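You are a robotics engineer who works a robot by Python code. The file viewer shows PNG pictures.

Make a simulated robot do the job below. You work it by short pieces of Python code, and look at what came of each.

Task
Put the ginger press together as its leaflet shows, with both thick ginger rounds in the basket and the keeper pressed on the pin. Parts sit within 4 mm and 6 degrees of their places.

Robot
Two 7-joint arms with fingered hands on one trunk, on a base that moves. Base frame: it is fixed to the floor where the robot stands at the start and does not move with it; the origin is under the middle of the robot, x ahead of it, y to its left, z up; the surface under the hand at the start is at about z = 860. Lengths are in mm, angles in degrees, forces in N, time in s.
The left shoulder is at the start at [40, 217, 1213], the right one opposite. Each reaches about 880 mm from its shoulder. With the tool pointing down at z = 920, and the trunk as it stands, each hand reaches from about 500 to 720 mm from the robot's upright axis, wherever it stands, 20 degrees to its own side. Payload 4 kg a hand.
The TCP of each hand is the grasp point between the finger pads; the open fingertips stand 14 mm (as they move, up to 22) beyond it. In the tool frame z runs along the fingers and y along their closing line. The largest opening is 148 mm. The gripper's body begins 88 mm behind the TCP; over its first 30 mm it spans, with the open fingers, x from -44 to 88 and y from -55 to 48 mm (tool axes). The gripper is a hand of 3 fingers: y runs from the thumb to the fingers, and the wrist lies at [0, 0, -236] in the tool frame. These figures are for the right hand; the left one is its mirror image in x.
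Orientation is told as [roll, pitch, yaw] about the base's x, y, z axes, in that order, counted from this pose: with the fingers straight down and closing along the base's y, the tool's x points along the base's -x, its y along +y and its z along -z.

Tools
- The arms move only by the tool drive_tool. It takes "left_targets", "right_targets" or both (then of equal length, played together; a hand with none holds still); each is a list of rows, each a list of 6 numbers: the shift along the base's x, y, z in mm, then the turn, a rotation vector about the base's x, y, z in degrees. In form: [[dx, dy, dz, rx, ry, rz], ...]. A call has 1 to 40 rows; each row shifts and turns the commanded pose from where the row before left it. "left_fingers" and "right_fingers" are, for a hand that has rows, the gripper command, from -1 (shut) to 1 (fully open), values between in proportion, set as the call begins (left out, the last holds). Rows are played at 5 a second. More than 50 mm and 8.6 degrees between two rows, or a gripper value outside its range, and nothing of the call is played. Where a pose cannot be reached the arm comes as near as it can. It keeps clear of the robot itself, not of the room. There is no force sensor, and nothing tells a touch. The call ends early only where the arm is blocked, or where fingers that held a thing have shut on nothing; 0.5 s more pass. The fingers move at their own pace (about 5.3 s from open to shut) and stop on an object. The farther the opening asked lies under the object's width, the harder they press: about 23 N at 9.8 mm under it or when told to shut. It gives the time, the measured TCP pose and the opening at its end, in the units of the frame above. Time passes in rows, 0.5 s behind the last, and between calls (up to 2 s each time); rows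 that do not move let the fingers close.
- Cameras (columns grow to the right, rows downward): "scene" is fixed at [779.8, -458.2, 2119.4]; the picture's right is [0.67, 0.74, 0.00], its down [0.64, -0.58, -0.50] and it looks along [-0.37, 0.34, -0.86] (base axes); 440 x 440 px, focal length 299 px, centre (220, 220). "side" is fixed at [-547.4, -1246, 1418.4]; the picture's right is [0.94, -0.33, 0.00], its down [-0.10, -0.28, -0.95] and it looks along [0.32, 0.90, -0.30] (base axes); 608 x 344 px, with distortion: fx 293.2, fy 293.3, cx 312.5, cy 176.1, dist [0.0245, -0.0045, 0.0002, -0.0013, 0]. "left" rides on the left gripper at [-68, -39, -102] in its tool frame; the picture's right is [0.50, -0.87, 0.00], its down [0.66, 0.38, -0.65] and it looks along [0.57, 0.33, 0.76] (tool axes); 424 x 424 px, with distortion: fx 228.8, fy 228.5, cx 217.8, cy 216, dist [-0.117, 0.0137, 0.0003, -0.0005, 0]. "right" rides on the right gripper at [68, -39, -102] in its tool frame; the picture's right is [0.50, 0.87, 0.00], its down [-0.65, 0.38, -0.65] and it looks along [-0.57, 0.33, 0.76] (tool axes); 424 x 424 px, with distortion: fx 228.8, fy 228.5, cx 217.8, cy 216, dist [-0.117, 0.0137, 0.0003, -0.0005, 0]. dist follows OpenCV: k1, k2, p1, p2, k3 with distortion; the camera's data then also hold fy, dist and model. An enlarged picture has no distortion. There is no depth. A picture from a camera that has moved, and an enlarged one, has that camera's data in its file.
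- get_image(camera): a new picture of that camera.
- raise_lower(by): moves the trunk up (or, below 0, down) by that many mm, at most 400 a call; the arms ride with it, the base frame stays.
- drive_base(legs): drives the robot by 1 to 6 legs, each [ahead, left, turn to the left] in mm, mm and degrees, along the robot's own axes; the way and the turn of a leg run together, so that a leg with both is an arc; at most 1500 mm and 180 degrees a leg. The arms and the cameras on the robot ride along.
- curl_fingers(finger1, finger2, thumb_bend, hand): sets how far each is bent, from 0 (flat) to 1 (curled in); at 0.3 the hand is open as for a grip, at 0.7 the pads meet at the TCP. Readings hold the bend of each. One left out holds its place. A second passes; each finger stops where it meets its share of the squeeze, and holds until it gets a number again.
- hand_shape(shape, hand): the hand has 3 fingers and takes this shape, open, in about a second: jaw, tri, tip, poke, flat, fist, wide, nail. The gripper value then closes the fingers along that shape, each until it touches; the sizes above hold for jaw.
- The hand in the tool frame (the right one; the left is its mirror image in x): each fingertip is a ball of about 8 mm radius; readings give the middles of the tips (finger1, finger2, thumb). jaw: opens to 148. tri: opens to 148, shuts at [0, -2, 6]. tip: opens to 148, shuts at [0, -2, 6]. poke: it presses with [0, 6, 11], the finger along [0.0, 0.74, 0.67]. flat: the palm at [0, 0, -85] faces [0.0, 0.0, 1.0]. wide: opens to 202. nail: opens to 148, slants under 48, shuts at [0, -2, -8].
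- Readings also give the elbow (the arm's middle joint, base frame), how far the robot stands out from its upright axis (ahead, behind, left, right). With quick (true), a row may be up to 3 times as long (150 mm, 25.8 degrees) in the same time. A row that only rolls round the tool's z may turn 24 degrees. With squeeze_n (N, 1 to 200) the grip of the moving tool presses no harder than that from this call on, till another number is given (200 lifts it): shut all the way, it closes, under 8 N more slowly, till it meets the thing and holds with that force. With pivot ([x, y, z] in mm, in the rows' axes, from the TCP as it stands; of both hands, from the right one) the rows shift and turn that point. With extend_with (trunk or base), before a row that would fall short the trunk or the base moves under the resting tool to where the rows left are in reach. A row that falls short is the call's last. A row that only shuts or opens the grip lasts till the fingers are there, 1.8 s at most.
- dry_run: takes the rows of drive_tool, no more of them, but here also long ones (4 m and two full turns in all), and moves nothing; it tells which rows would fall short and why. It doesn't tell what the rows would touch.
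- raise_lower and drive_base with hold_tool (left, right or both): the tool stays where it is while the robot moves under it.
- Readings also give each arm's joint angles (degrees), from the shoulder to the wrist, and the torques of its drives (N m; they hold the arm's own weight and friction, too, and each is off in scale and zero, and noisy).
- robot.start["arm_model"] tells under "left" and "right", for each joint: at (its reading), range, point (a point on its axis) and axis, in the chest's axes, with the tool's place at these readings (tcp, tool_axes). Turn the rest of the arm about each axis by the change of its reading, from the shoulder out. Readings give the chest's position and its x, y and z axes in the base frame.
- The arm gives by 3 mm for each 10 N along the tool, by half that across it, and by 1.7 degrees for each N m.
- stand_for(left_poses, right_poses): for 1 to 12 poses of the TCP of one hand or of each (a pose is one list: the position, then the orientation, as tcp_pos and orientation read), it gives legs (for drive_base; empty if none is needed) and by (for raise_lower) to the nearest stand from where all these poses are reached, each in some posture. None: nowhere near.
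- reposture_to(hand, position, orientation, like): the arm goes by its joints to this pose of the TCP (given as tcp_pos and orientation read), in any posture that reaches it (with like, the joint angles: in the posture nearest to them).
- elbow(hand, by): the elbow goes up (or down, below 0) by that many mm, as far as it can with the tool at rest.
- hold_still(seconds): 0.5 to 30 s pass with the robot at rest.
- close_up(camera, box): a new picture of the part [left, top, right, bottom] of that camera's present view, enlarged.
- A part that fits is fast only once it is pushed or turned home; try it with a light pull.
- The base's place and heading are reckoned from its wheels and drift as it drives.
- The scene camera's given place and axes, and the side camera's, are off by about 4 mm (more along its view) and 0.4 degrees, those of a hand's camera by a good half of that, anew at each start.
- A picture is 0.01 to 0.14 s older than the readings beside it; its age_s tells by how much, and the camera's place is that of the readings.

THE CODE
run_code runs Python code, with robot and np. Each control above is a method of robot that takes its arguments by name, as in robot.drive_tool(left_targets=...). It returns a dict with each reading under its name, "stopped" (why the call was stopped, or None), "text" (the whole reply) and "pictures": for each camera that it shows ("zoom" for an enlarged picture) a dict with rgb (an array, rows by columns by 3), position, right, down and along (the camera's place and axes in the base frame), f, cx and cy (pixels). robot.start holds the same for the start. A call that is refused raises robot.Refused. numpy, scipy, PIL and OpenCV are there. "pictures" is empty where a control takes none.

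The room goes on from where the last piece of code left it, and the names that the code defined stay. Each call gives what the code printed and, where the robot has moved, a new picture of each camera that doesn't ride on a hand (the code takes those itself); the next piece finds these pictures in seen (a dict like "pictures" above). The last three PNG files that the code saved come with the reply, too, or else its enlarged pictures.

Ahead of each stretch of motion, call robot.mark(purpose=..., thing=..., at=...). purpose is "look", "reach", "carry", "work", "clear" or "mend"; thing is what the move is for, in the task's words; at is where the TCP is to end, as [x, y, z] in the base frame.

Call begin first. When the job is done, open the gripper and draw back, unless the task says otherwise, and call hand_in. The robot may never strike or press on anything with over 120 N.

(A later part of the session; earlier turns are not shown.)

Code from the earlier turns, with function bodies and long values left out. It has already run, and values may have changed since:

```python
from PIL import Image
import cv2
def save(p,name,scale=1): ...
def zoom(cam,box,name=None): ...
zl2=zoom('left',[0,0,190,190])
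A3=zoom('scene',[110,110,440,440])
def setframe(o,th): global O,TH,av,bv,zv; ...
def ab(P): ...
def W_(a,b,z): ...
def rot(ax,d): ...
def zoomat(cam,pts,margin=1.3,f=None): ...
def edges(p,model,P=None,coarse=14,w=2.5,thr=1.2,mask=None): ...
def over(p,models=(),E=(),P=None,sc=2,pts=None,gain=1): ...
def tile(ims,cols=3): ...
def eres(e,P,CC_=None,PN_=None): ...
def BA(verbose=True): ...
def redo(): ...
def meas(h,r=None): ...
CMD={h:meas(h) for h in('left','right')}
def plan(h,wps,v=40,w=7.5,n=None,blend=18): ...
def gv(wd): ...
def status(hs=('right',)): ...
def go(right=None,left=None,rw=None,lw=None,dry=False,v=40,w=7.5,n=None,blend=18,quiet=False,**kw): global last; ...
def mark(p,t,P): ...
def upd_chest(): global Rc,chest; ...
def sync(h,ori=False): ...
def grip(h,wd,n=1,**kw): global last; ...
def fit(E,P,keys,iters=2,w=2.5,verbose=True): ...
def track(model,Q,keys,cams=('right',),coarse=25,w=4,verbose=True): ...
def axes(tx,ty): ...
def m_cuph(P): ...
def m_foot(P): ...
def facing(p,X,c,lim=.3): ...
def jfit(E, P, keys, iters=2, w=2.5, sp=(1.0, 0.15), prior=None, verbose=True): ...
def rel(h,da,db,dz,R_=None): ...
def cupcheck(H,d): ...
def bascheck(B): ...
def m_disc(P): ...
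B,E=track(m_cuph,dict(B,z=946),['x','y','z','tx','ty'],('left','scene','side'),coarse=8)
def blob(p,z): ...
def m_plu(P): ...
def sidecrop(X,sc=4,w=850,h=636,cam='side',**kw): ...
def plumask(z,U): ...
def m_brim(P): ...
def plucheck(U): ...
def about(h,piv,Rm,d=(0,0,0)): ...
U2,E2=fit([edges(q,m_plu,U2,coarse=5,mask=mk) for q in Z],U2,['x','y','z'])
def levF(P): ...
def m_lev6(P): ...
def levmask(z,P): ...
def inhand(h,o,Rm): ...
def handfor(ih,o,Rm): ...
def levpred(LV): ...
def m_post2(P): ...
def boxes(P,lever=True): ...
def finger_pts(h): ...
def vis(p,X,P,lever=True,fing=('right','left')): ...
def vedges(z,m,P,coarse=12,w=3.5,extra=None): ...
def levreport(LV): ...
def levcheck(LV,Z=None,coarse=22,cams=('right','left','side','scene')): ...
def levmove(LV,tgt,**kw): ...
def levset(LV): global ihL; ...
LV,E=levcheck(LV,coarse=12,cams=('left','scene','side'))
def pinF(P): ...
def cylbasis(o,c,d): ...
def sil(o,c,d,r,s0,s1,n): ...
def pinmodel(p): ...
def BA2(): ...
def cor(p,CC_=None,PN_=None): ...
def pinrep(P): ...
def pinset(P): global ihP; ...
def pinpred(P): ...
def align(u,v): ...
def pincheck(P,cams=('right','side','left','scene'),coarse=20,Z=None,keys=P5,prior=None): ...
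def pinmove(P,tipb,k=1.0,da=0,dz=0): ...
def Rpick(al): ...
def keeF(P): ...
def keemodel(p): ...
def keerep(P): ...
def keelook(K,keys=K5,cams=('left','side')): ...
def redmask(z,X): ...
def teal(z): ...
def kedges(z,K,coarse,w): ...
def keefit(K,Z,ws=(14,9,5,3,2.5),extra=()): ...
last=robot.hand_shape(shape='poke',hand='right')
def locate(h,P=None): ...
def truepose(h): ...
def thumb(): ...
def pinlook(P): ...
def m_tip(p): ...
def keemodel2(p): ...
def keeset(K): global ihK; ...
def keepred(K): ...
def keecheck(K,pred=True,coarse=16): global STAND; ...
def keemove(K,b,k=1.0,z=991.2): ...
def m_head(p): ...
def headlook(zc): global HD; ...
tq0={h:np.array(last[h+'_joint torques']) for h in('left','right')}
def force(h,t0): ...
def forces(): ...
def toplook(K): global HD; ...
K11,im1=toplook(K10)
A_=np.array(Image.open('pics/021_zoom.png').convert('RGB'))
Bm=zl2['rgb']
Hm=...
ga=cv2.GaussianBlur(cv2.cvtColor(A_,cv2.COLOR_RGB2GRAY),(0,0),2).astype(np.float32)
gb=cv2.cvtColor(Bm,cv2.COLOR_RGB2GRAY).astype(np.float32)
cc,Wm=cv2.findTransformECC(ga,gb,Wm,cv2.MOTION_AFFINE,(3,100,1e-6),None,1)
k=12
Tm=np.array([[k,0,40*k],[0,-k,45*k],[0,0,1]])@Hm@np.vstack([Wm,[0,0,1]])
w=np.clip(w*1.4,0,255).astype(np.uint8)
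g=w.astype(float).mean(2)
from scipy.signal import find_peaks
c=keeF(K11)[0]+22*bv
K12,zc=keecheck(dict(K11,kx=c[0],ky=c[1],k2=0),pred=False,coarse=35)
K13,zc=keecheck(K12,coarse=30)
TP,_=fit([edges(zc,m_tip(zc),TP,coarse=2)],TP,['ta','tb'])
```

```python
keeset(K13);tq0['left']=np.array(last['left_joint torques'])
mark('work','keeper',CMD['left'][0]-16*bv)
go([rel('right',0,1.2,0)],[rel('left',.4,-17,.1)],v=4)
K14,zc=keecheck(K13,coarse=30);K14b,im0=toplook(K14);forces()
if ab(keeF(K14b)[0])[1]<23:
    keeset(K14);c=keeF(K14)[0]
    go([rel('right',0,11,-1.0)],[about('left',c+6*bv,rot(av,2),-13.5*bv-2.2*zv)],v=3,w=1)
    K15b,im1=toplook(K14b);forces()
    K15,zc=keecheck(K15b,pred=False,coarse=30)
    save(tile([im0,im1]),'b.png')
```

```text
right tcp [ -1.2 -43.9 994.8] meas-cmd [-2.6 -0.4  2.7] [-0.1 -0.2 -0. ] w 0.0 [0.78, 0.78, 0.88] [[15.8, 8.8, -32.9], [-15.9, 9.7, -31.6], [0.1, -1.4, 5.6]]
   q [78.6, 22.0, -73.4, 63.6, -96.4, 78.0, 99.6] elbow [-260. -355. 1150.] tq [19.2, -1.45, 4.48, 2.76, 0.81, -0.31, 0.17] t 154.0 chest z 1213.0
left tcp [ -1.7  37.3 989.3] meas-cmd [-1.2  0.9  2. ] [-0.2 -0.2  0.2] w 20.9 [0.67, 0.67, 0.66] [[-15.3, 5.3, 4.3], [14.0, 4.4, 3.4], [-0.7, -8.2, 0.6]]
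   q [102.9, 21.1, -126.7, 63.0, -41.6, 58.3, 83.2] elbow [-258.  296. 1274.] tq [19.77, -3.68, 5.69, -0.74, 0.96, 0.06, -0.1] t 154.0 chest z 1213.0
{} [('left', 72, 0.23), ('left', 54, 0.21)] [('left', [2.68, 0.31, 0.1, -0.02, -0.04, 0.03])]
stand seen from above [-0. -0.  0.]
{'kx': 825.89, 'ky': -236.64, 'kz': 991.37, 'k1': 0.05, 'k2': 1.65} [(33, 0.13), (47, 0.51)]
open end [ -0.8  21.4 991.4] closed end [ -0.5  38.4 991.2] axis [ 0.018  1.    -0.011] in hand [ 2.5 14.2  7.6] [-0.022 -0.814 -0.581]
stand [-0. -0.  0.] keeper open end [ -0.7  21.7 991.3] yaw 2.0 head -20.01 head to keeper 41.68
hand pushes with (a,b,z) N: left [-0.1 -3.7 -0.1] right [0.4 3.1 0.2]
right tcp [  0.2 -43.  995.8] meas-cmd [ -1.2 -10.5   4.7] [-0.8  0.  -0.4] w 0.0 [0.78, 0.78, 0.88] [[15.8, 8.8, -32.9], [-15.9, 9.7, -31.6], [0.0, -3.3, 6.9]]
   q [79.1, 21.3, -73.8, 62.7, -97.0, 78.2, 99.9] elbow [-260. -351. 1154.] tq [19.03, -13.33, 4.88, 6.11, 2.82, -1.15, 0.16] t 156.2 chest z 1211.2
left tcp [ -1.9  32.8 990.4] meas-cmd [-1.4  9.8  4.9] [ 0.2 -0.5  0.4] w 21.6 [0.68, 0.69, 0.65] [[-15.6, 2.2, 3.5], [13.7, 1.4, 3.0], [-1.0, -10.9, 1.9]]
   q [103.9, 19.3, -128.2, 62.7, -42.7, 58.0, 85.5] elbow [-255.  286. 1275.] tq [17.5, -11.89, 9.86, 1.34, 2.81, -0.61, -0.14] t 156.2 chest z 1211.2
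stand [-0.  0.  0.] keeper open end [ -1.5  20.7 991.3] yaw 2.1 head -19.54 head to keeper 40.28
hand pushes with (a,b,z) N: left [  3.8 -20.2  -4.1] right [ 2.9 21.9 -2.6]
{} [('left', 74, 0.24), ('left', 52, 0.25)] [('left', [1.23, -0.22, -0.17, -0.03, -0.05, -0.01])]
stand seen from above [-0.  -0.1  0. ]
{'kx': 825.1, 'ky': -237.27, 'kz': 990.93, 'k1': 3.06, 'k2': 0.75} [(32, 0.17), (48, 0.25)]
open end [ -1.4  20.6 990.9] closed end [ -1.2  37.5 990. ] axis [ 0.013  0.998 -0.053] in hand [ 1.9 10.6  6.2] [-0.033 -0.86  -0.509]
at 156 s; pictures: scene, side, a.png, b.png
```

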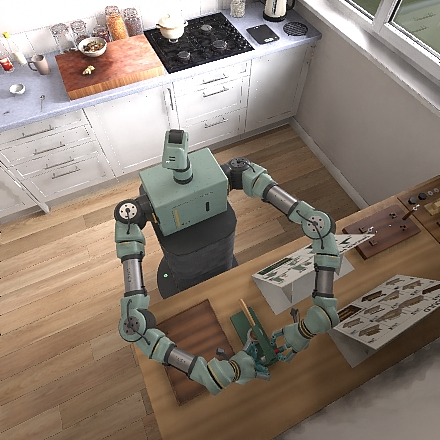

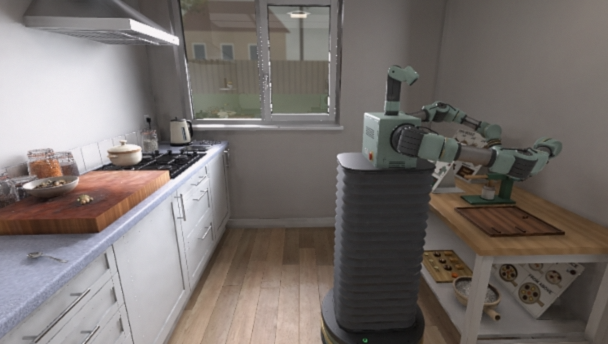

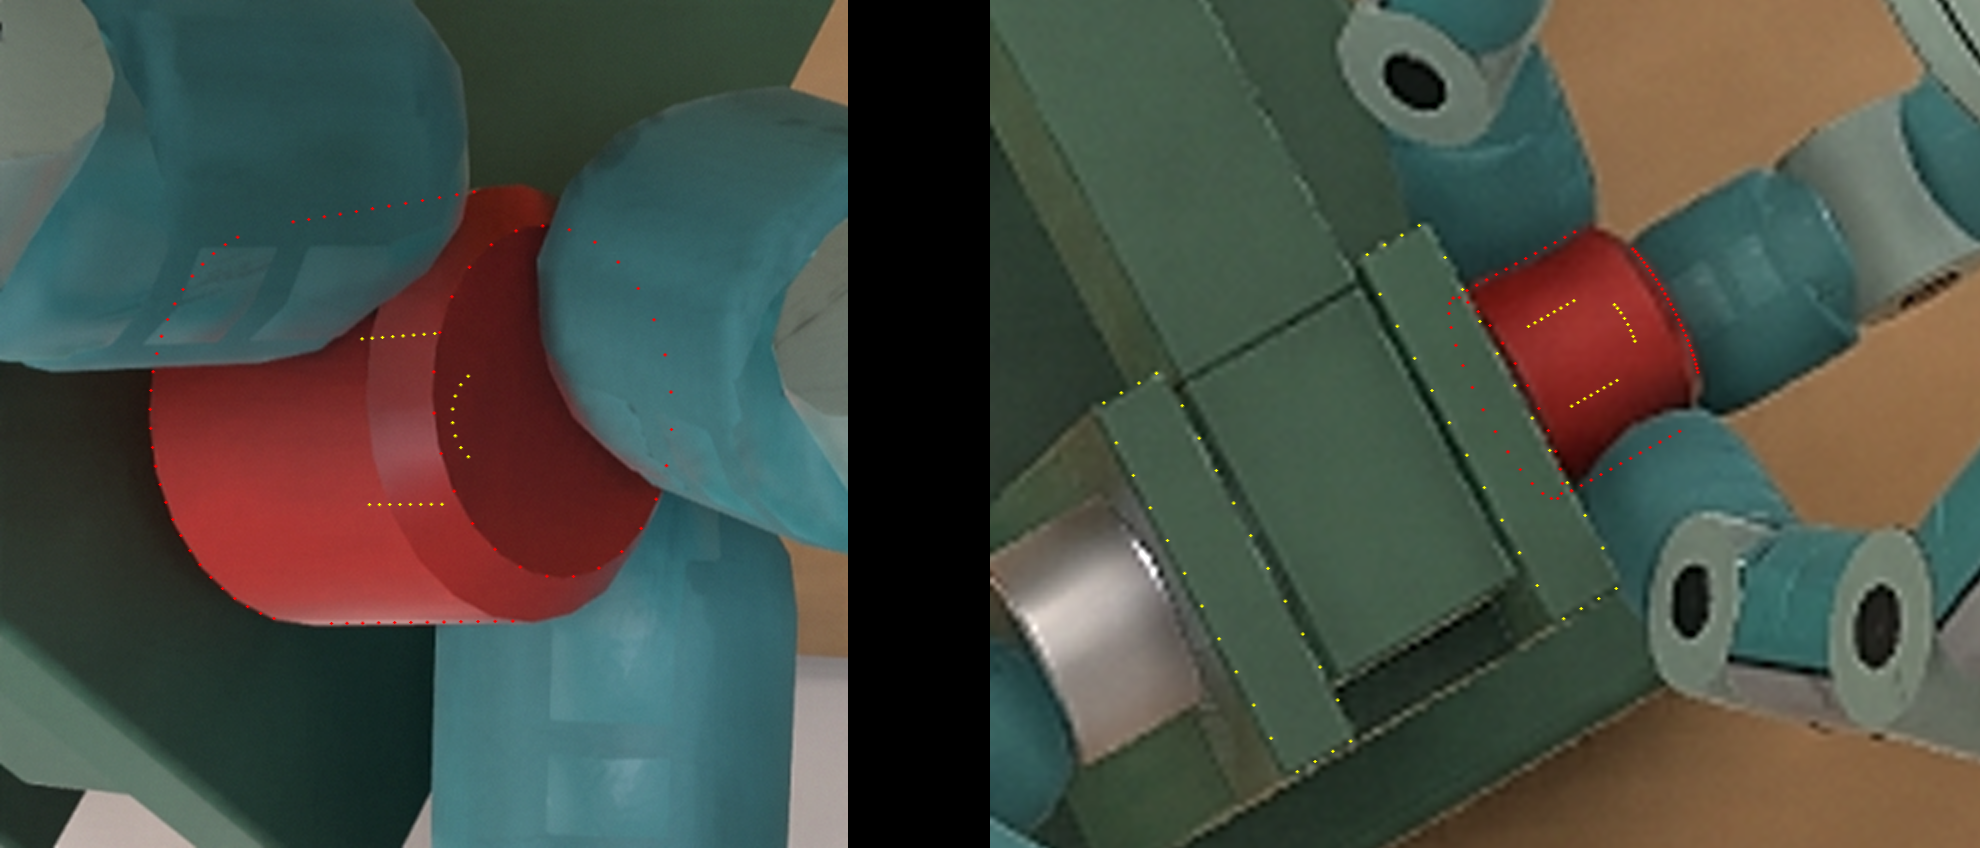

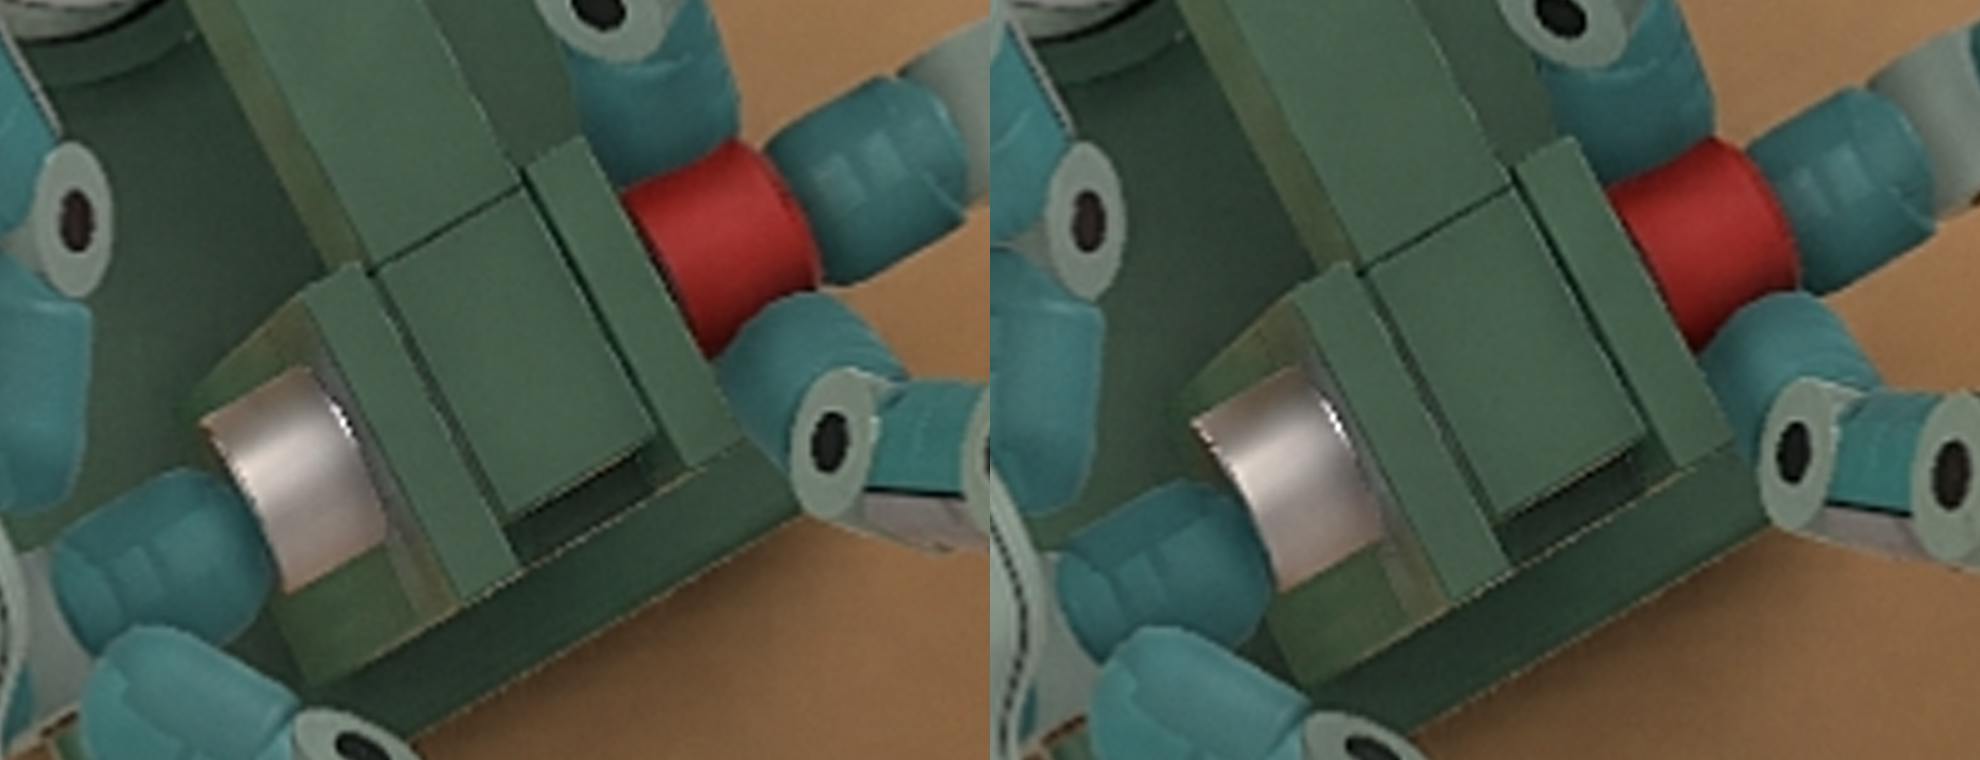

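```python
mark('work','keeper',CMD['left'][0]+17*bv)
go([rel('right',0,-12,1.0)],[rel('left',-.3,14,2.2)],v=4)
K16,im0=toplook(K15b);forces()
go([rel('right',0,-2,0)],[rel('left',0,3.5,0)],v=2)
K17,im1=toplook(K16);forces()
save(tile([im0,im1]),'a.png')
```

```text
right tcp [ -0.2 -44.2 995.5] meas-cmd [-1.6  0.3  3.4] [ 0.1 -0.3  0.1] w 0.0 [0.78, 0.78, 0.91] [[15.8, 8.8, -32.9], [-15.9, 9.7, -31.6], [0.1, 0.3, 6.0]]
   q [78.6, 22.0, -73.4, 63.7, -96.3, 78.0, 99.5] elbow [-259. -354. 1154.] tq [18.89, -0.38, 3.95, 2.04, 0.55, -0.21, 0.12] t 159.0 chest z 1213.2
left tcp [ -0.6  37.2 989.7] meas-cmd [0.2 0.2 2. ] [-0.  -0.2  0.1] w 19.7 [0.67, 0.68, 0.66] [[-14.9, 4.5, 3.7], [13.9, 2.3, 3.4], [-0.2, -9.2, 2.9]]
   q [104.1, 20.2, -128.1, 63.7, -42.7, 58.1, 85.0] elbow [-256.  292. 1282.] tq [18.93, 0.98, 3.12, -1.43, -0.03, 0.23, -0.1] t 159.0 chest z 1213.2
stand [0.  0.1 0. ] keeper open end [ -2.   21.1 991.3] yaw 0.5 head -18.93 head to keeper 39.98
hand pushes with (a,b,z) N: left [-1.3  3.3 -0.6] right [ 0.3  1.4 -0.3]
right tcp [ -0.4 -47.2 995.5] meas-cmd [-1.8 -0.7  3.4] [ 0.  -0.2 -0. ] w 0.0 [0.78, 0.78, 0.89] [[15.8, 8.8, -32.9], [-15.9, 9.7, -31.6], [0.6, 0.5, 5.6]]
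   q [78.6, 22.1, -73.4, 63.7, -96.2, 78.0, 99.4] elbow [-261. -353. 1147.] tq [18.85, 0.48, 3.61, 1.82, 0.43, -0.2, 0.07] t 161.1 chest z 1211.4
left tcp [ -1.9  38.6 989.8] meas-cmd [-1.1 -1.9  2.1] [-0.  -0.2  0. ] w 19.1 [0.67, 0.68, 0.67] [[-14.9, 4.5, 3.7], [14.1, 3.8, 4.3], [-0.4, -7.9, 2.2]]
   q [104.1, 20.5, -128.0, 63.7, -42.7, 58.2, 84.7] elbow [-258.  294. 1280.] tq [18.72, 2.53, 2.06, -1.92, -0.48, 0.42, -0.05] t 161.1 chest z 1211.4
stand [-0.   0.1  0. ] keeper open end [ -2.   21.1 991.3] yaw 0.8 head -19.12 head to keeper 40.2
hand pushes with (a,b,z) N: left [-2.3  6.9 -0.4] right [ 0.3  0.7 -0.6]
at 161 s; pictures: scene, side, a.png
```

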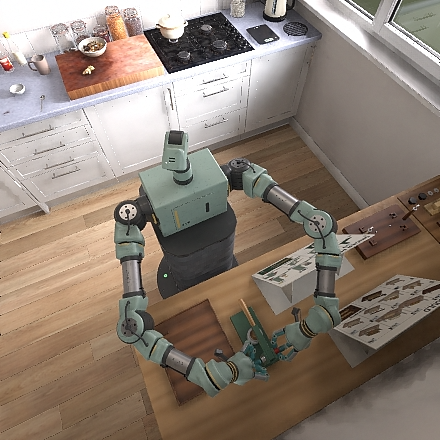

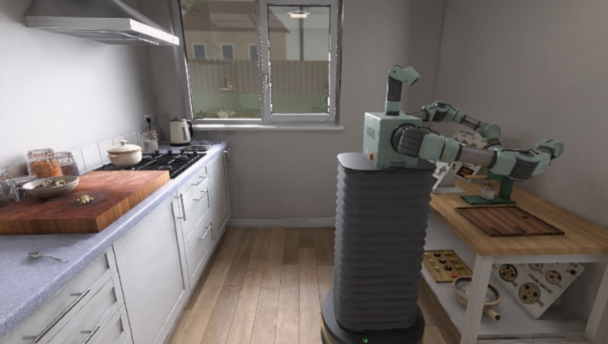

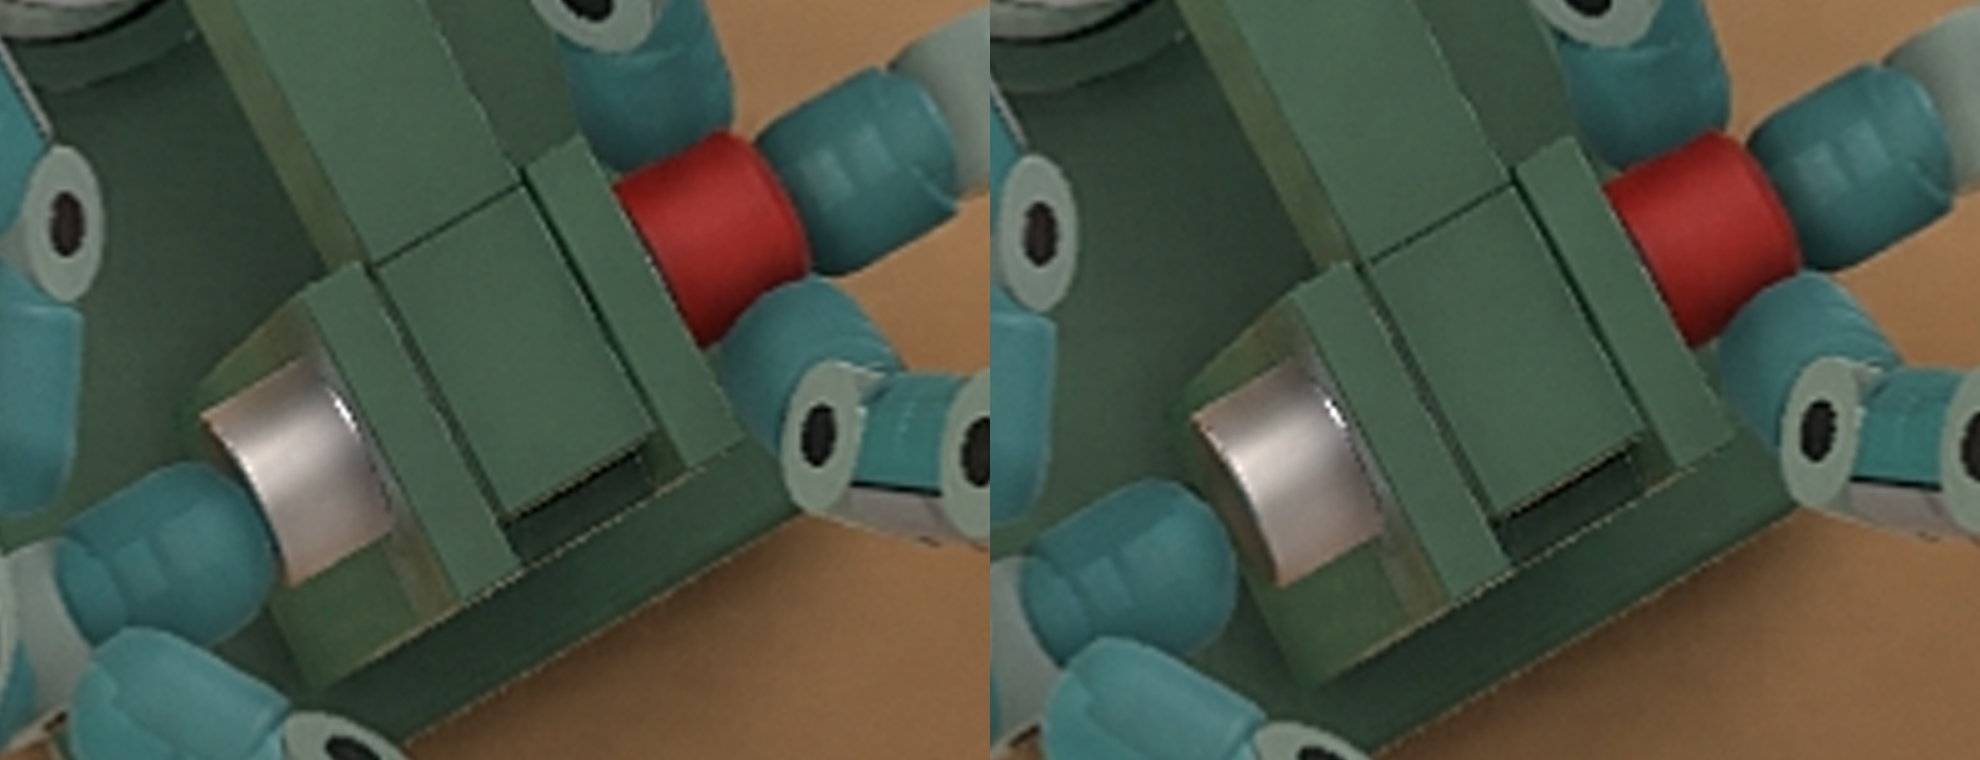

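```python
mark('clear','keeper',W_(-15,150,1130))
grip('left',30)
K18,im0=toplook(K17);forces()
assert last['left_gripper_width']>27
go([rel('right',0,-35,3),(W_(-40,-170,1150),None)],[rel('left',0,35,3),(W_(-15,150,1130),None)],lw=148,v=24,blend=10)
last=robot.hand_shape(shape='jaw',hand='right');status(['left','right'])
K19,im1=toplook(K18)
LV,E=levcheck(LV,coarse=3,cams=('scene','side'))
Zs=[zoomat(c,[W_(-87,0,940)]) for c in('scene','side')]
U3,_=fit([edges(q,m_plu,U2,coarse=2,mask=(np.arange(144)<48)&vis(q,m_plu(U2)[0],LV)) for q in Zs],U2,['x','y','z']);print('plunger',ab([U3['x'],U3['y'],U3['z']]))
B3,_=fit([edges(q,m_cuph,B,coarse=2,mask=vis(q,m_cuph(B)[0],LV)) for q in Zs],B,['x','y','z']);print('basket',ab([B3['x'],B3['y'],B3['z']]))
save(tile([over(zoomat('scene',[W_(-225,0,990),W_(30,50,990),W_(30,-50,880)],1.15),sc=2,gain=1.1),sidecrop(W_(-90,0,945),sc=2.2,w=990,h=750,gain=1.4)]),'a.png')
zs3=zoom('scene',[110,110,440,440]);save(zs3['rgb']//2+A3['rgb']//2,'b.png',2)
```

```text
left tcp [ -1.8  42.1 990.3] meas-cmd [-1.   1.6  2.6] [-0.  -0.2  0.1] w 29.9 [0.62, 0.62, 0.62] [[-18.6, 11.4, 6.5], [18.7, 11.8, 5.7], [-0.2, -22.2, 5.9]]
   q [104.2, 20.6, -128.1, 63.7, -42.8, 58.4, 84.7] elbow [-258.  294. 1280.] tq [20.53, -1.34, 4.43, -1.65, 0.46, 0.1, 0.02] t 163.1 chest z 1210.8
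stand [0.  0.1 0. ] keeper open end [ -1.9  20.9 991.3] yaw -0.1 head -19.16 head to keeper 40.03
hand pushes with (a,b,z) N: left [-0.6  0.8  1.1] right [0.2 0.5 0.1]
right tcp [ -43.2 -168.8 1153.6] meas-cmd [-3.2  1.2  3.6] [ 0.1 -0.2  0.1] w 0.0 [0.78, 0.78, 0.89] [[15.8, 8.8, -32.9], [-15.9, 9.7, -31.6], [0.6, 0.5, 5.6]]
   q [93.1, 38.5, -72.1, 73.3, -91.6, 95.9, 95.6] elbow [-301. -451. 1238.] tq [17.63, 0.06, 4.17, 0.72, 0.49, -0.03, 0.13] t 166.7 chest z 1211.8
left tcp [ -16.1  149.6 1133. ] meas-cmd [-1.1 -0.4  3. ] [ 0.1 -0.3  0.1] w 146.6 [0.3, 0.3, 0.3] [[-70.7, 40.9, 5.6], [71.5, 41.9, 5.4], [-0.2, -81.4, 6.2]]
   q [117.1, 31.6, -125.8, 61.7, -51.7, 82.5, 75.8] elbow [-308.  357. 1342.] tq [17.79, -2.47, 4.76, -1.46, 0.44, 0.05, -0.1] t 166.7 chest z 1211.8
left tcp [ -16.2  149.7 1132.9] meas-cmd [-1.2 -0.3  2.9] [-0.  -0.2  0.1] w 146.6 [0.3, 0.3, 0.3] [[-70.7, 40.9, 5.6], [71.5, 41.9, 5.4], [-0.2, -81.4, 6.2]]
   q [117.1, 31.6, -125.8, 61.7, -51.7, 82.4, 75.8] elbow [-308.  357. 1342.] tq [18.34, -2.85, 4.63, -1.32, 0.46, 0.15, -0.08] t 167.6 chest z 1211.8
right tcp [ -43.2 -168.9 1153.3] meas-cmd [-3.2  1.1  3.3] [ 0.1 -0.2 -0. ] w 145.9 [0.31, 0.31, 0.31] [[69.5, 39.7, 5.4], [-68.9, 40.0, 5.9], [-0.4, -79.6, 7.4]]
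   q [93.1, 38.5, -72.1, 73.3, -91.6, 95.9, 95.6] elbow [-301. -451. 1238.] tq [17.53, 0.08, 4.2, 1.02, 0.37, -0.1, 0.16] t 167.6 chest z 1211.8
stand [0.1 0.1 0. ] keeper open end [ -2.1  20.9 991.3] yaw 0.4 head -19.17 head to keeper 40.05
{'lx': 833.26, 'ly': -259.88, 'lz': 1005.47, 'lt': 164.64, 'lp': 0.28, 'lr': 0.14} [('scene', 137, 0.37), ('scene', 96, 0.27), ('side', 103, 0.37), ('side', 78, 0.13)] []
hole [ -1.9   0.9 991.6] want [np.float64(-1.9), 0, np.float64(991.5)] yaw 0.41 pitch 0.28 roll 0.14 underside at plunger [-87.3   0.2 977.2]
{'x': 735.0, 'y': -234.76, 'z': 977.82} [(11, 0.49), (16, 0.14)]
plunger [-88.8  -1.5 977.8]
{'x': 737.06, 'y': -234.72, 'z': 943.4} [(29, 0.13), (72, 0.51)]
basket [-86.8  -0.9 943.4]
at 168 s; pictures: scene, side, a.png, b.png
```

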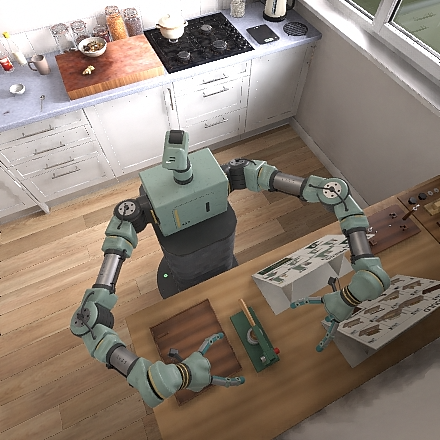

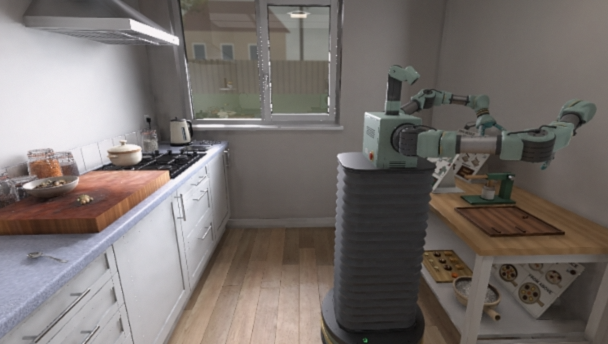

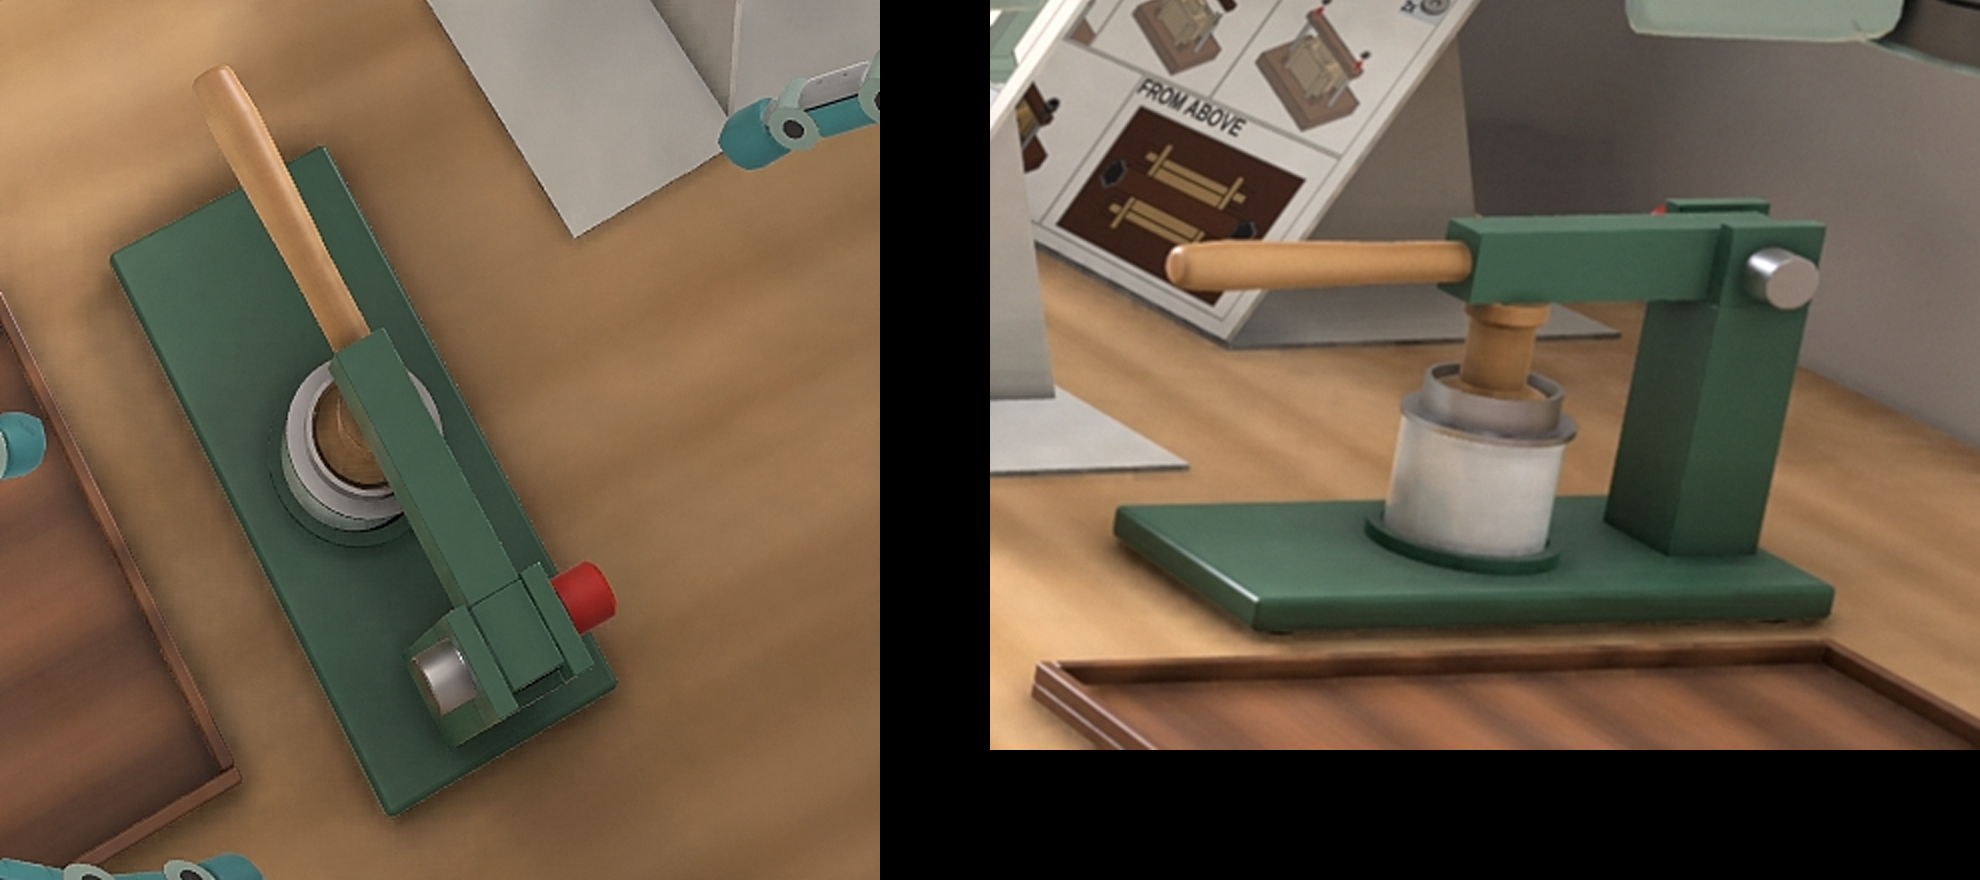

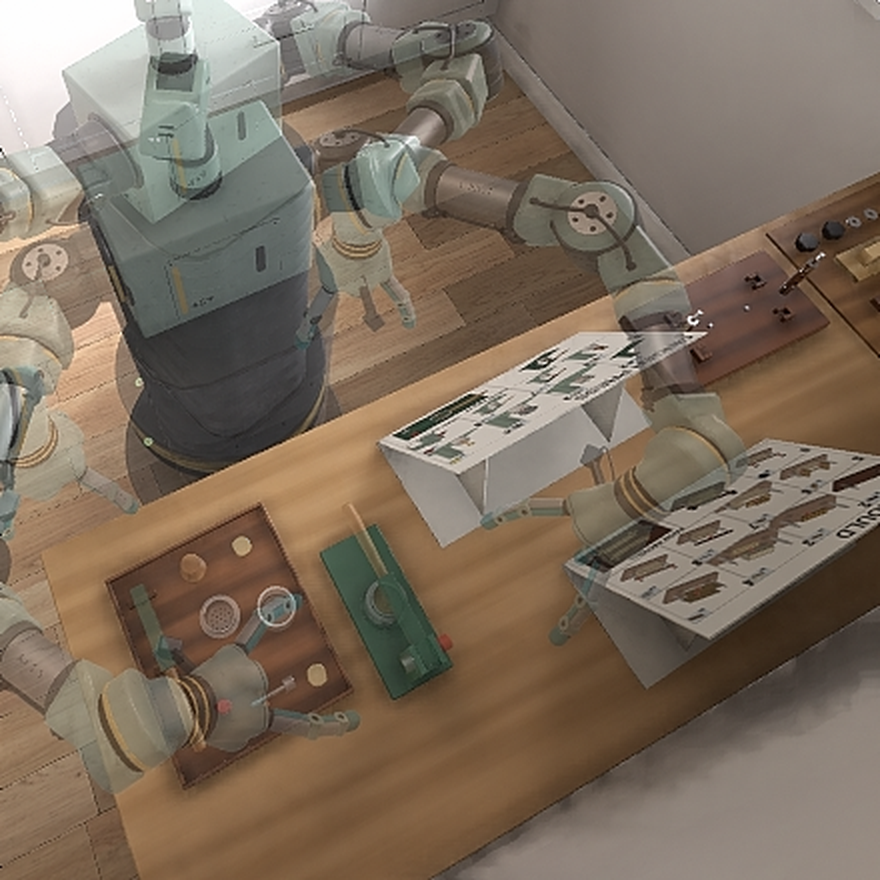

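Request:
hand_in()

```text
Handed in.
```

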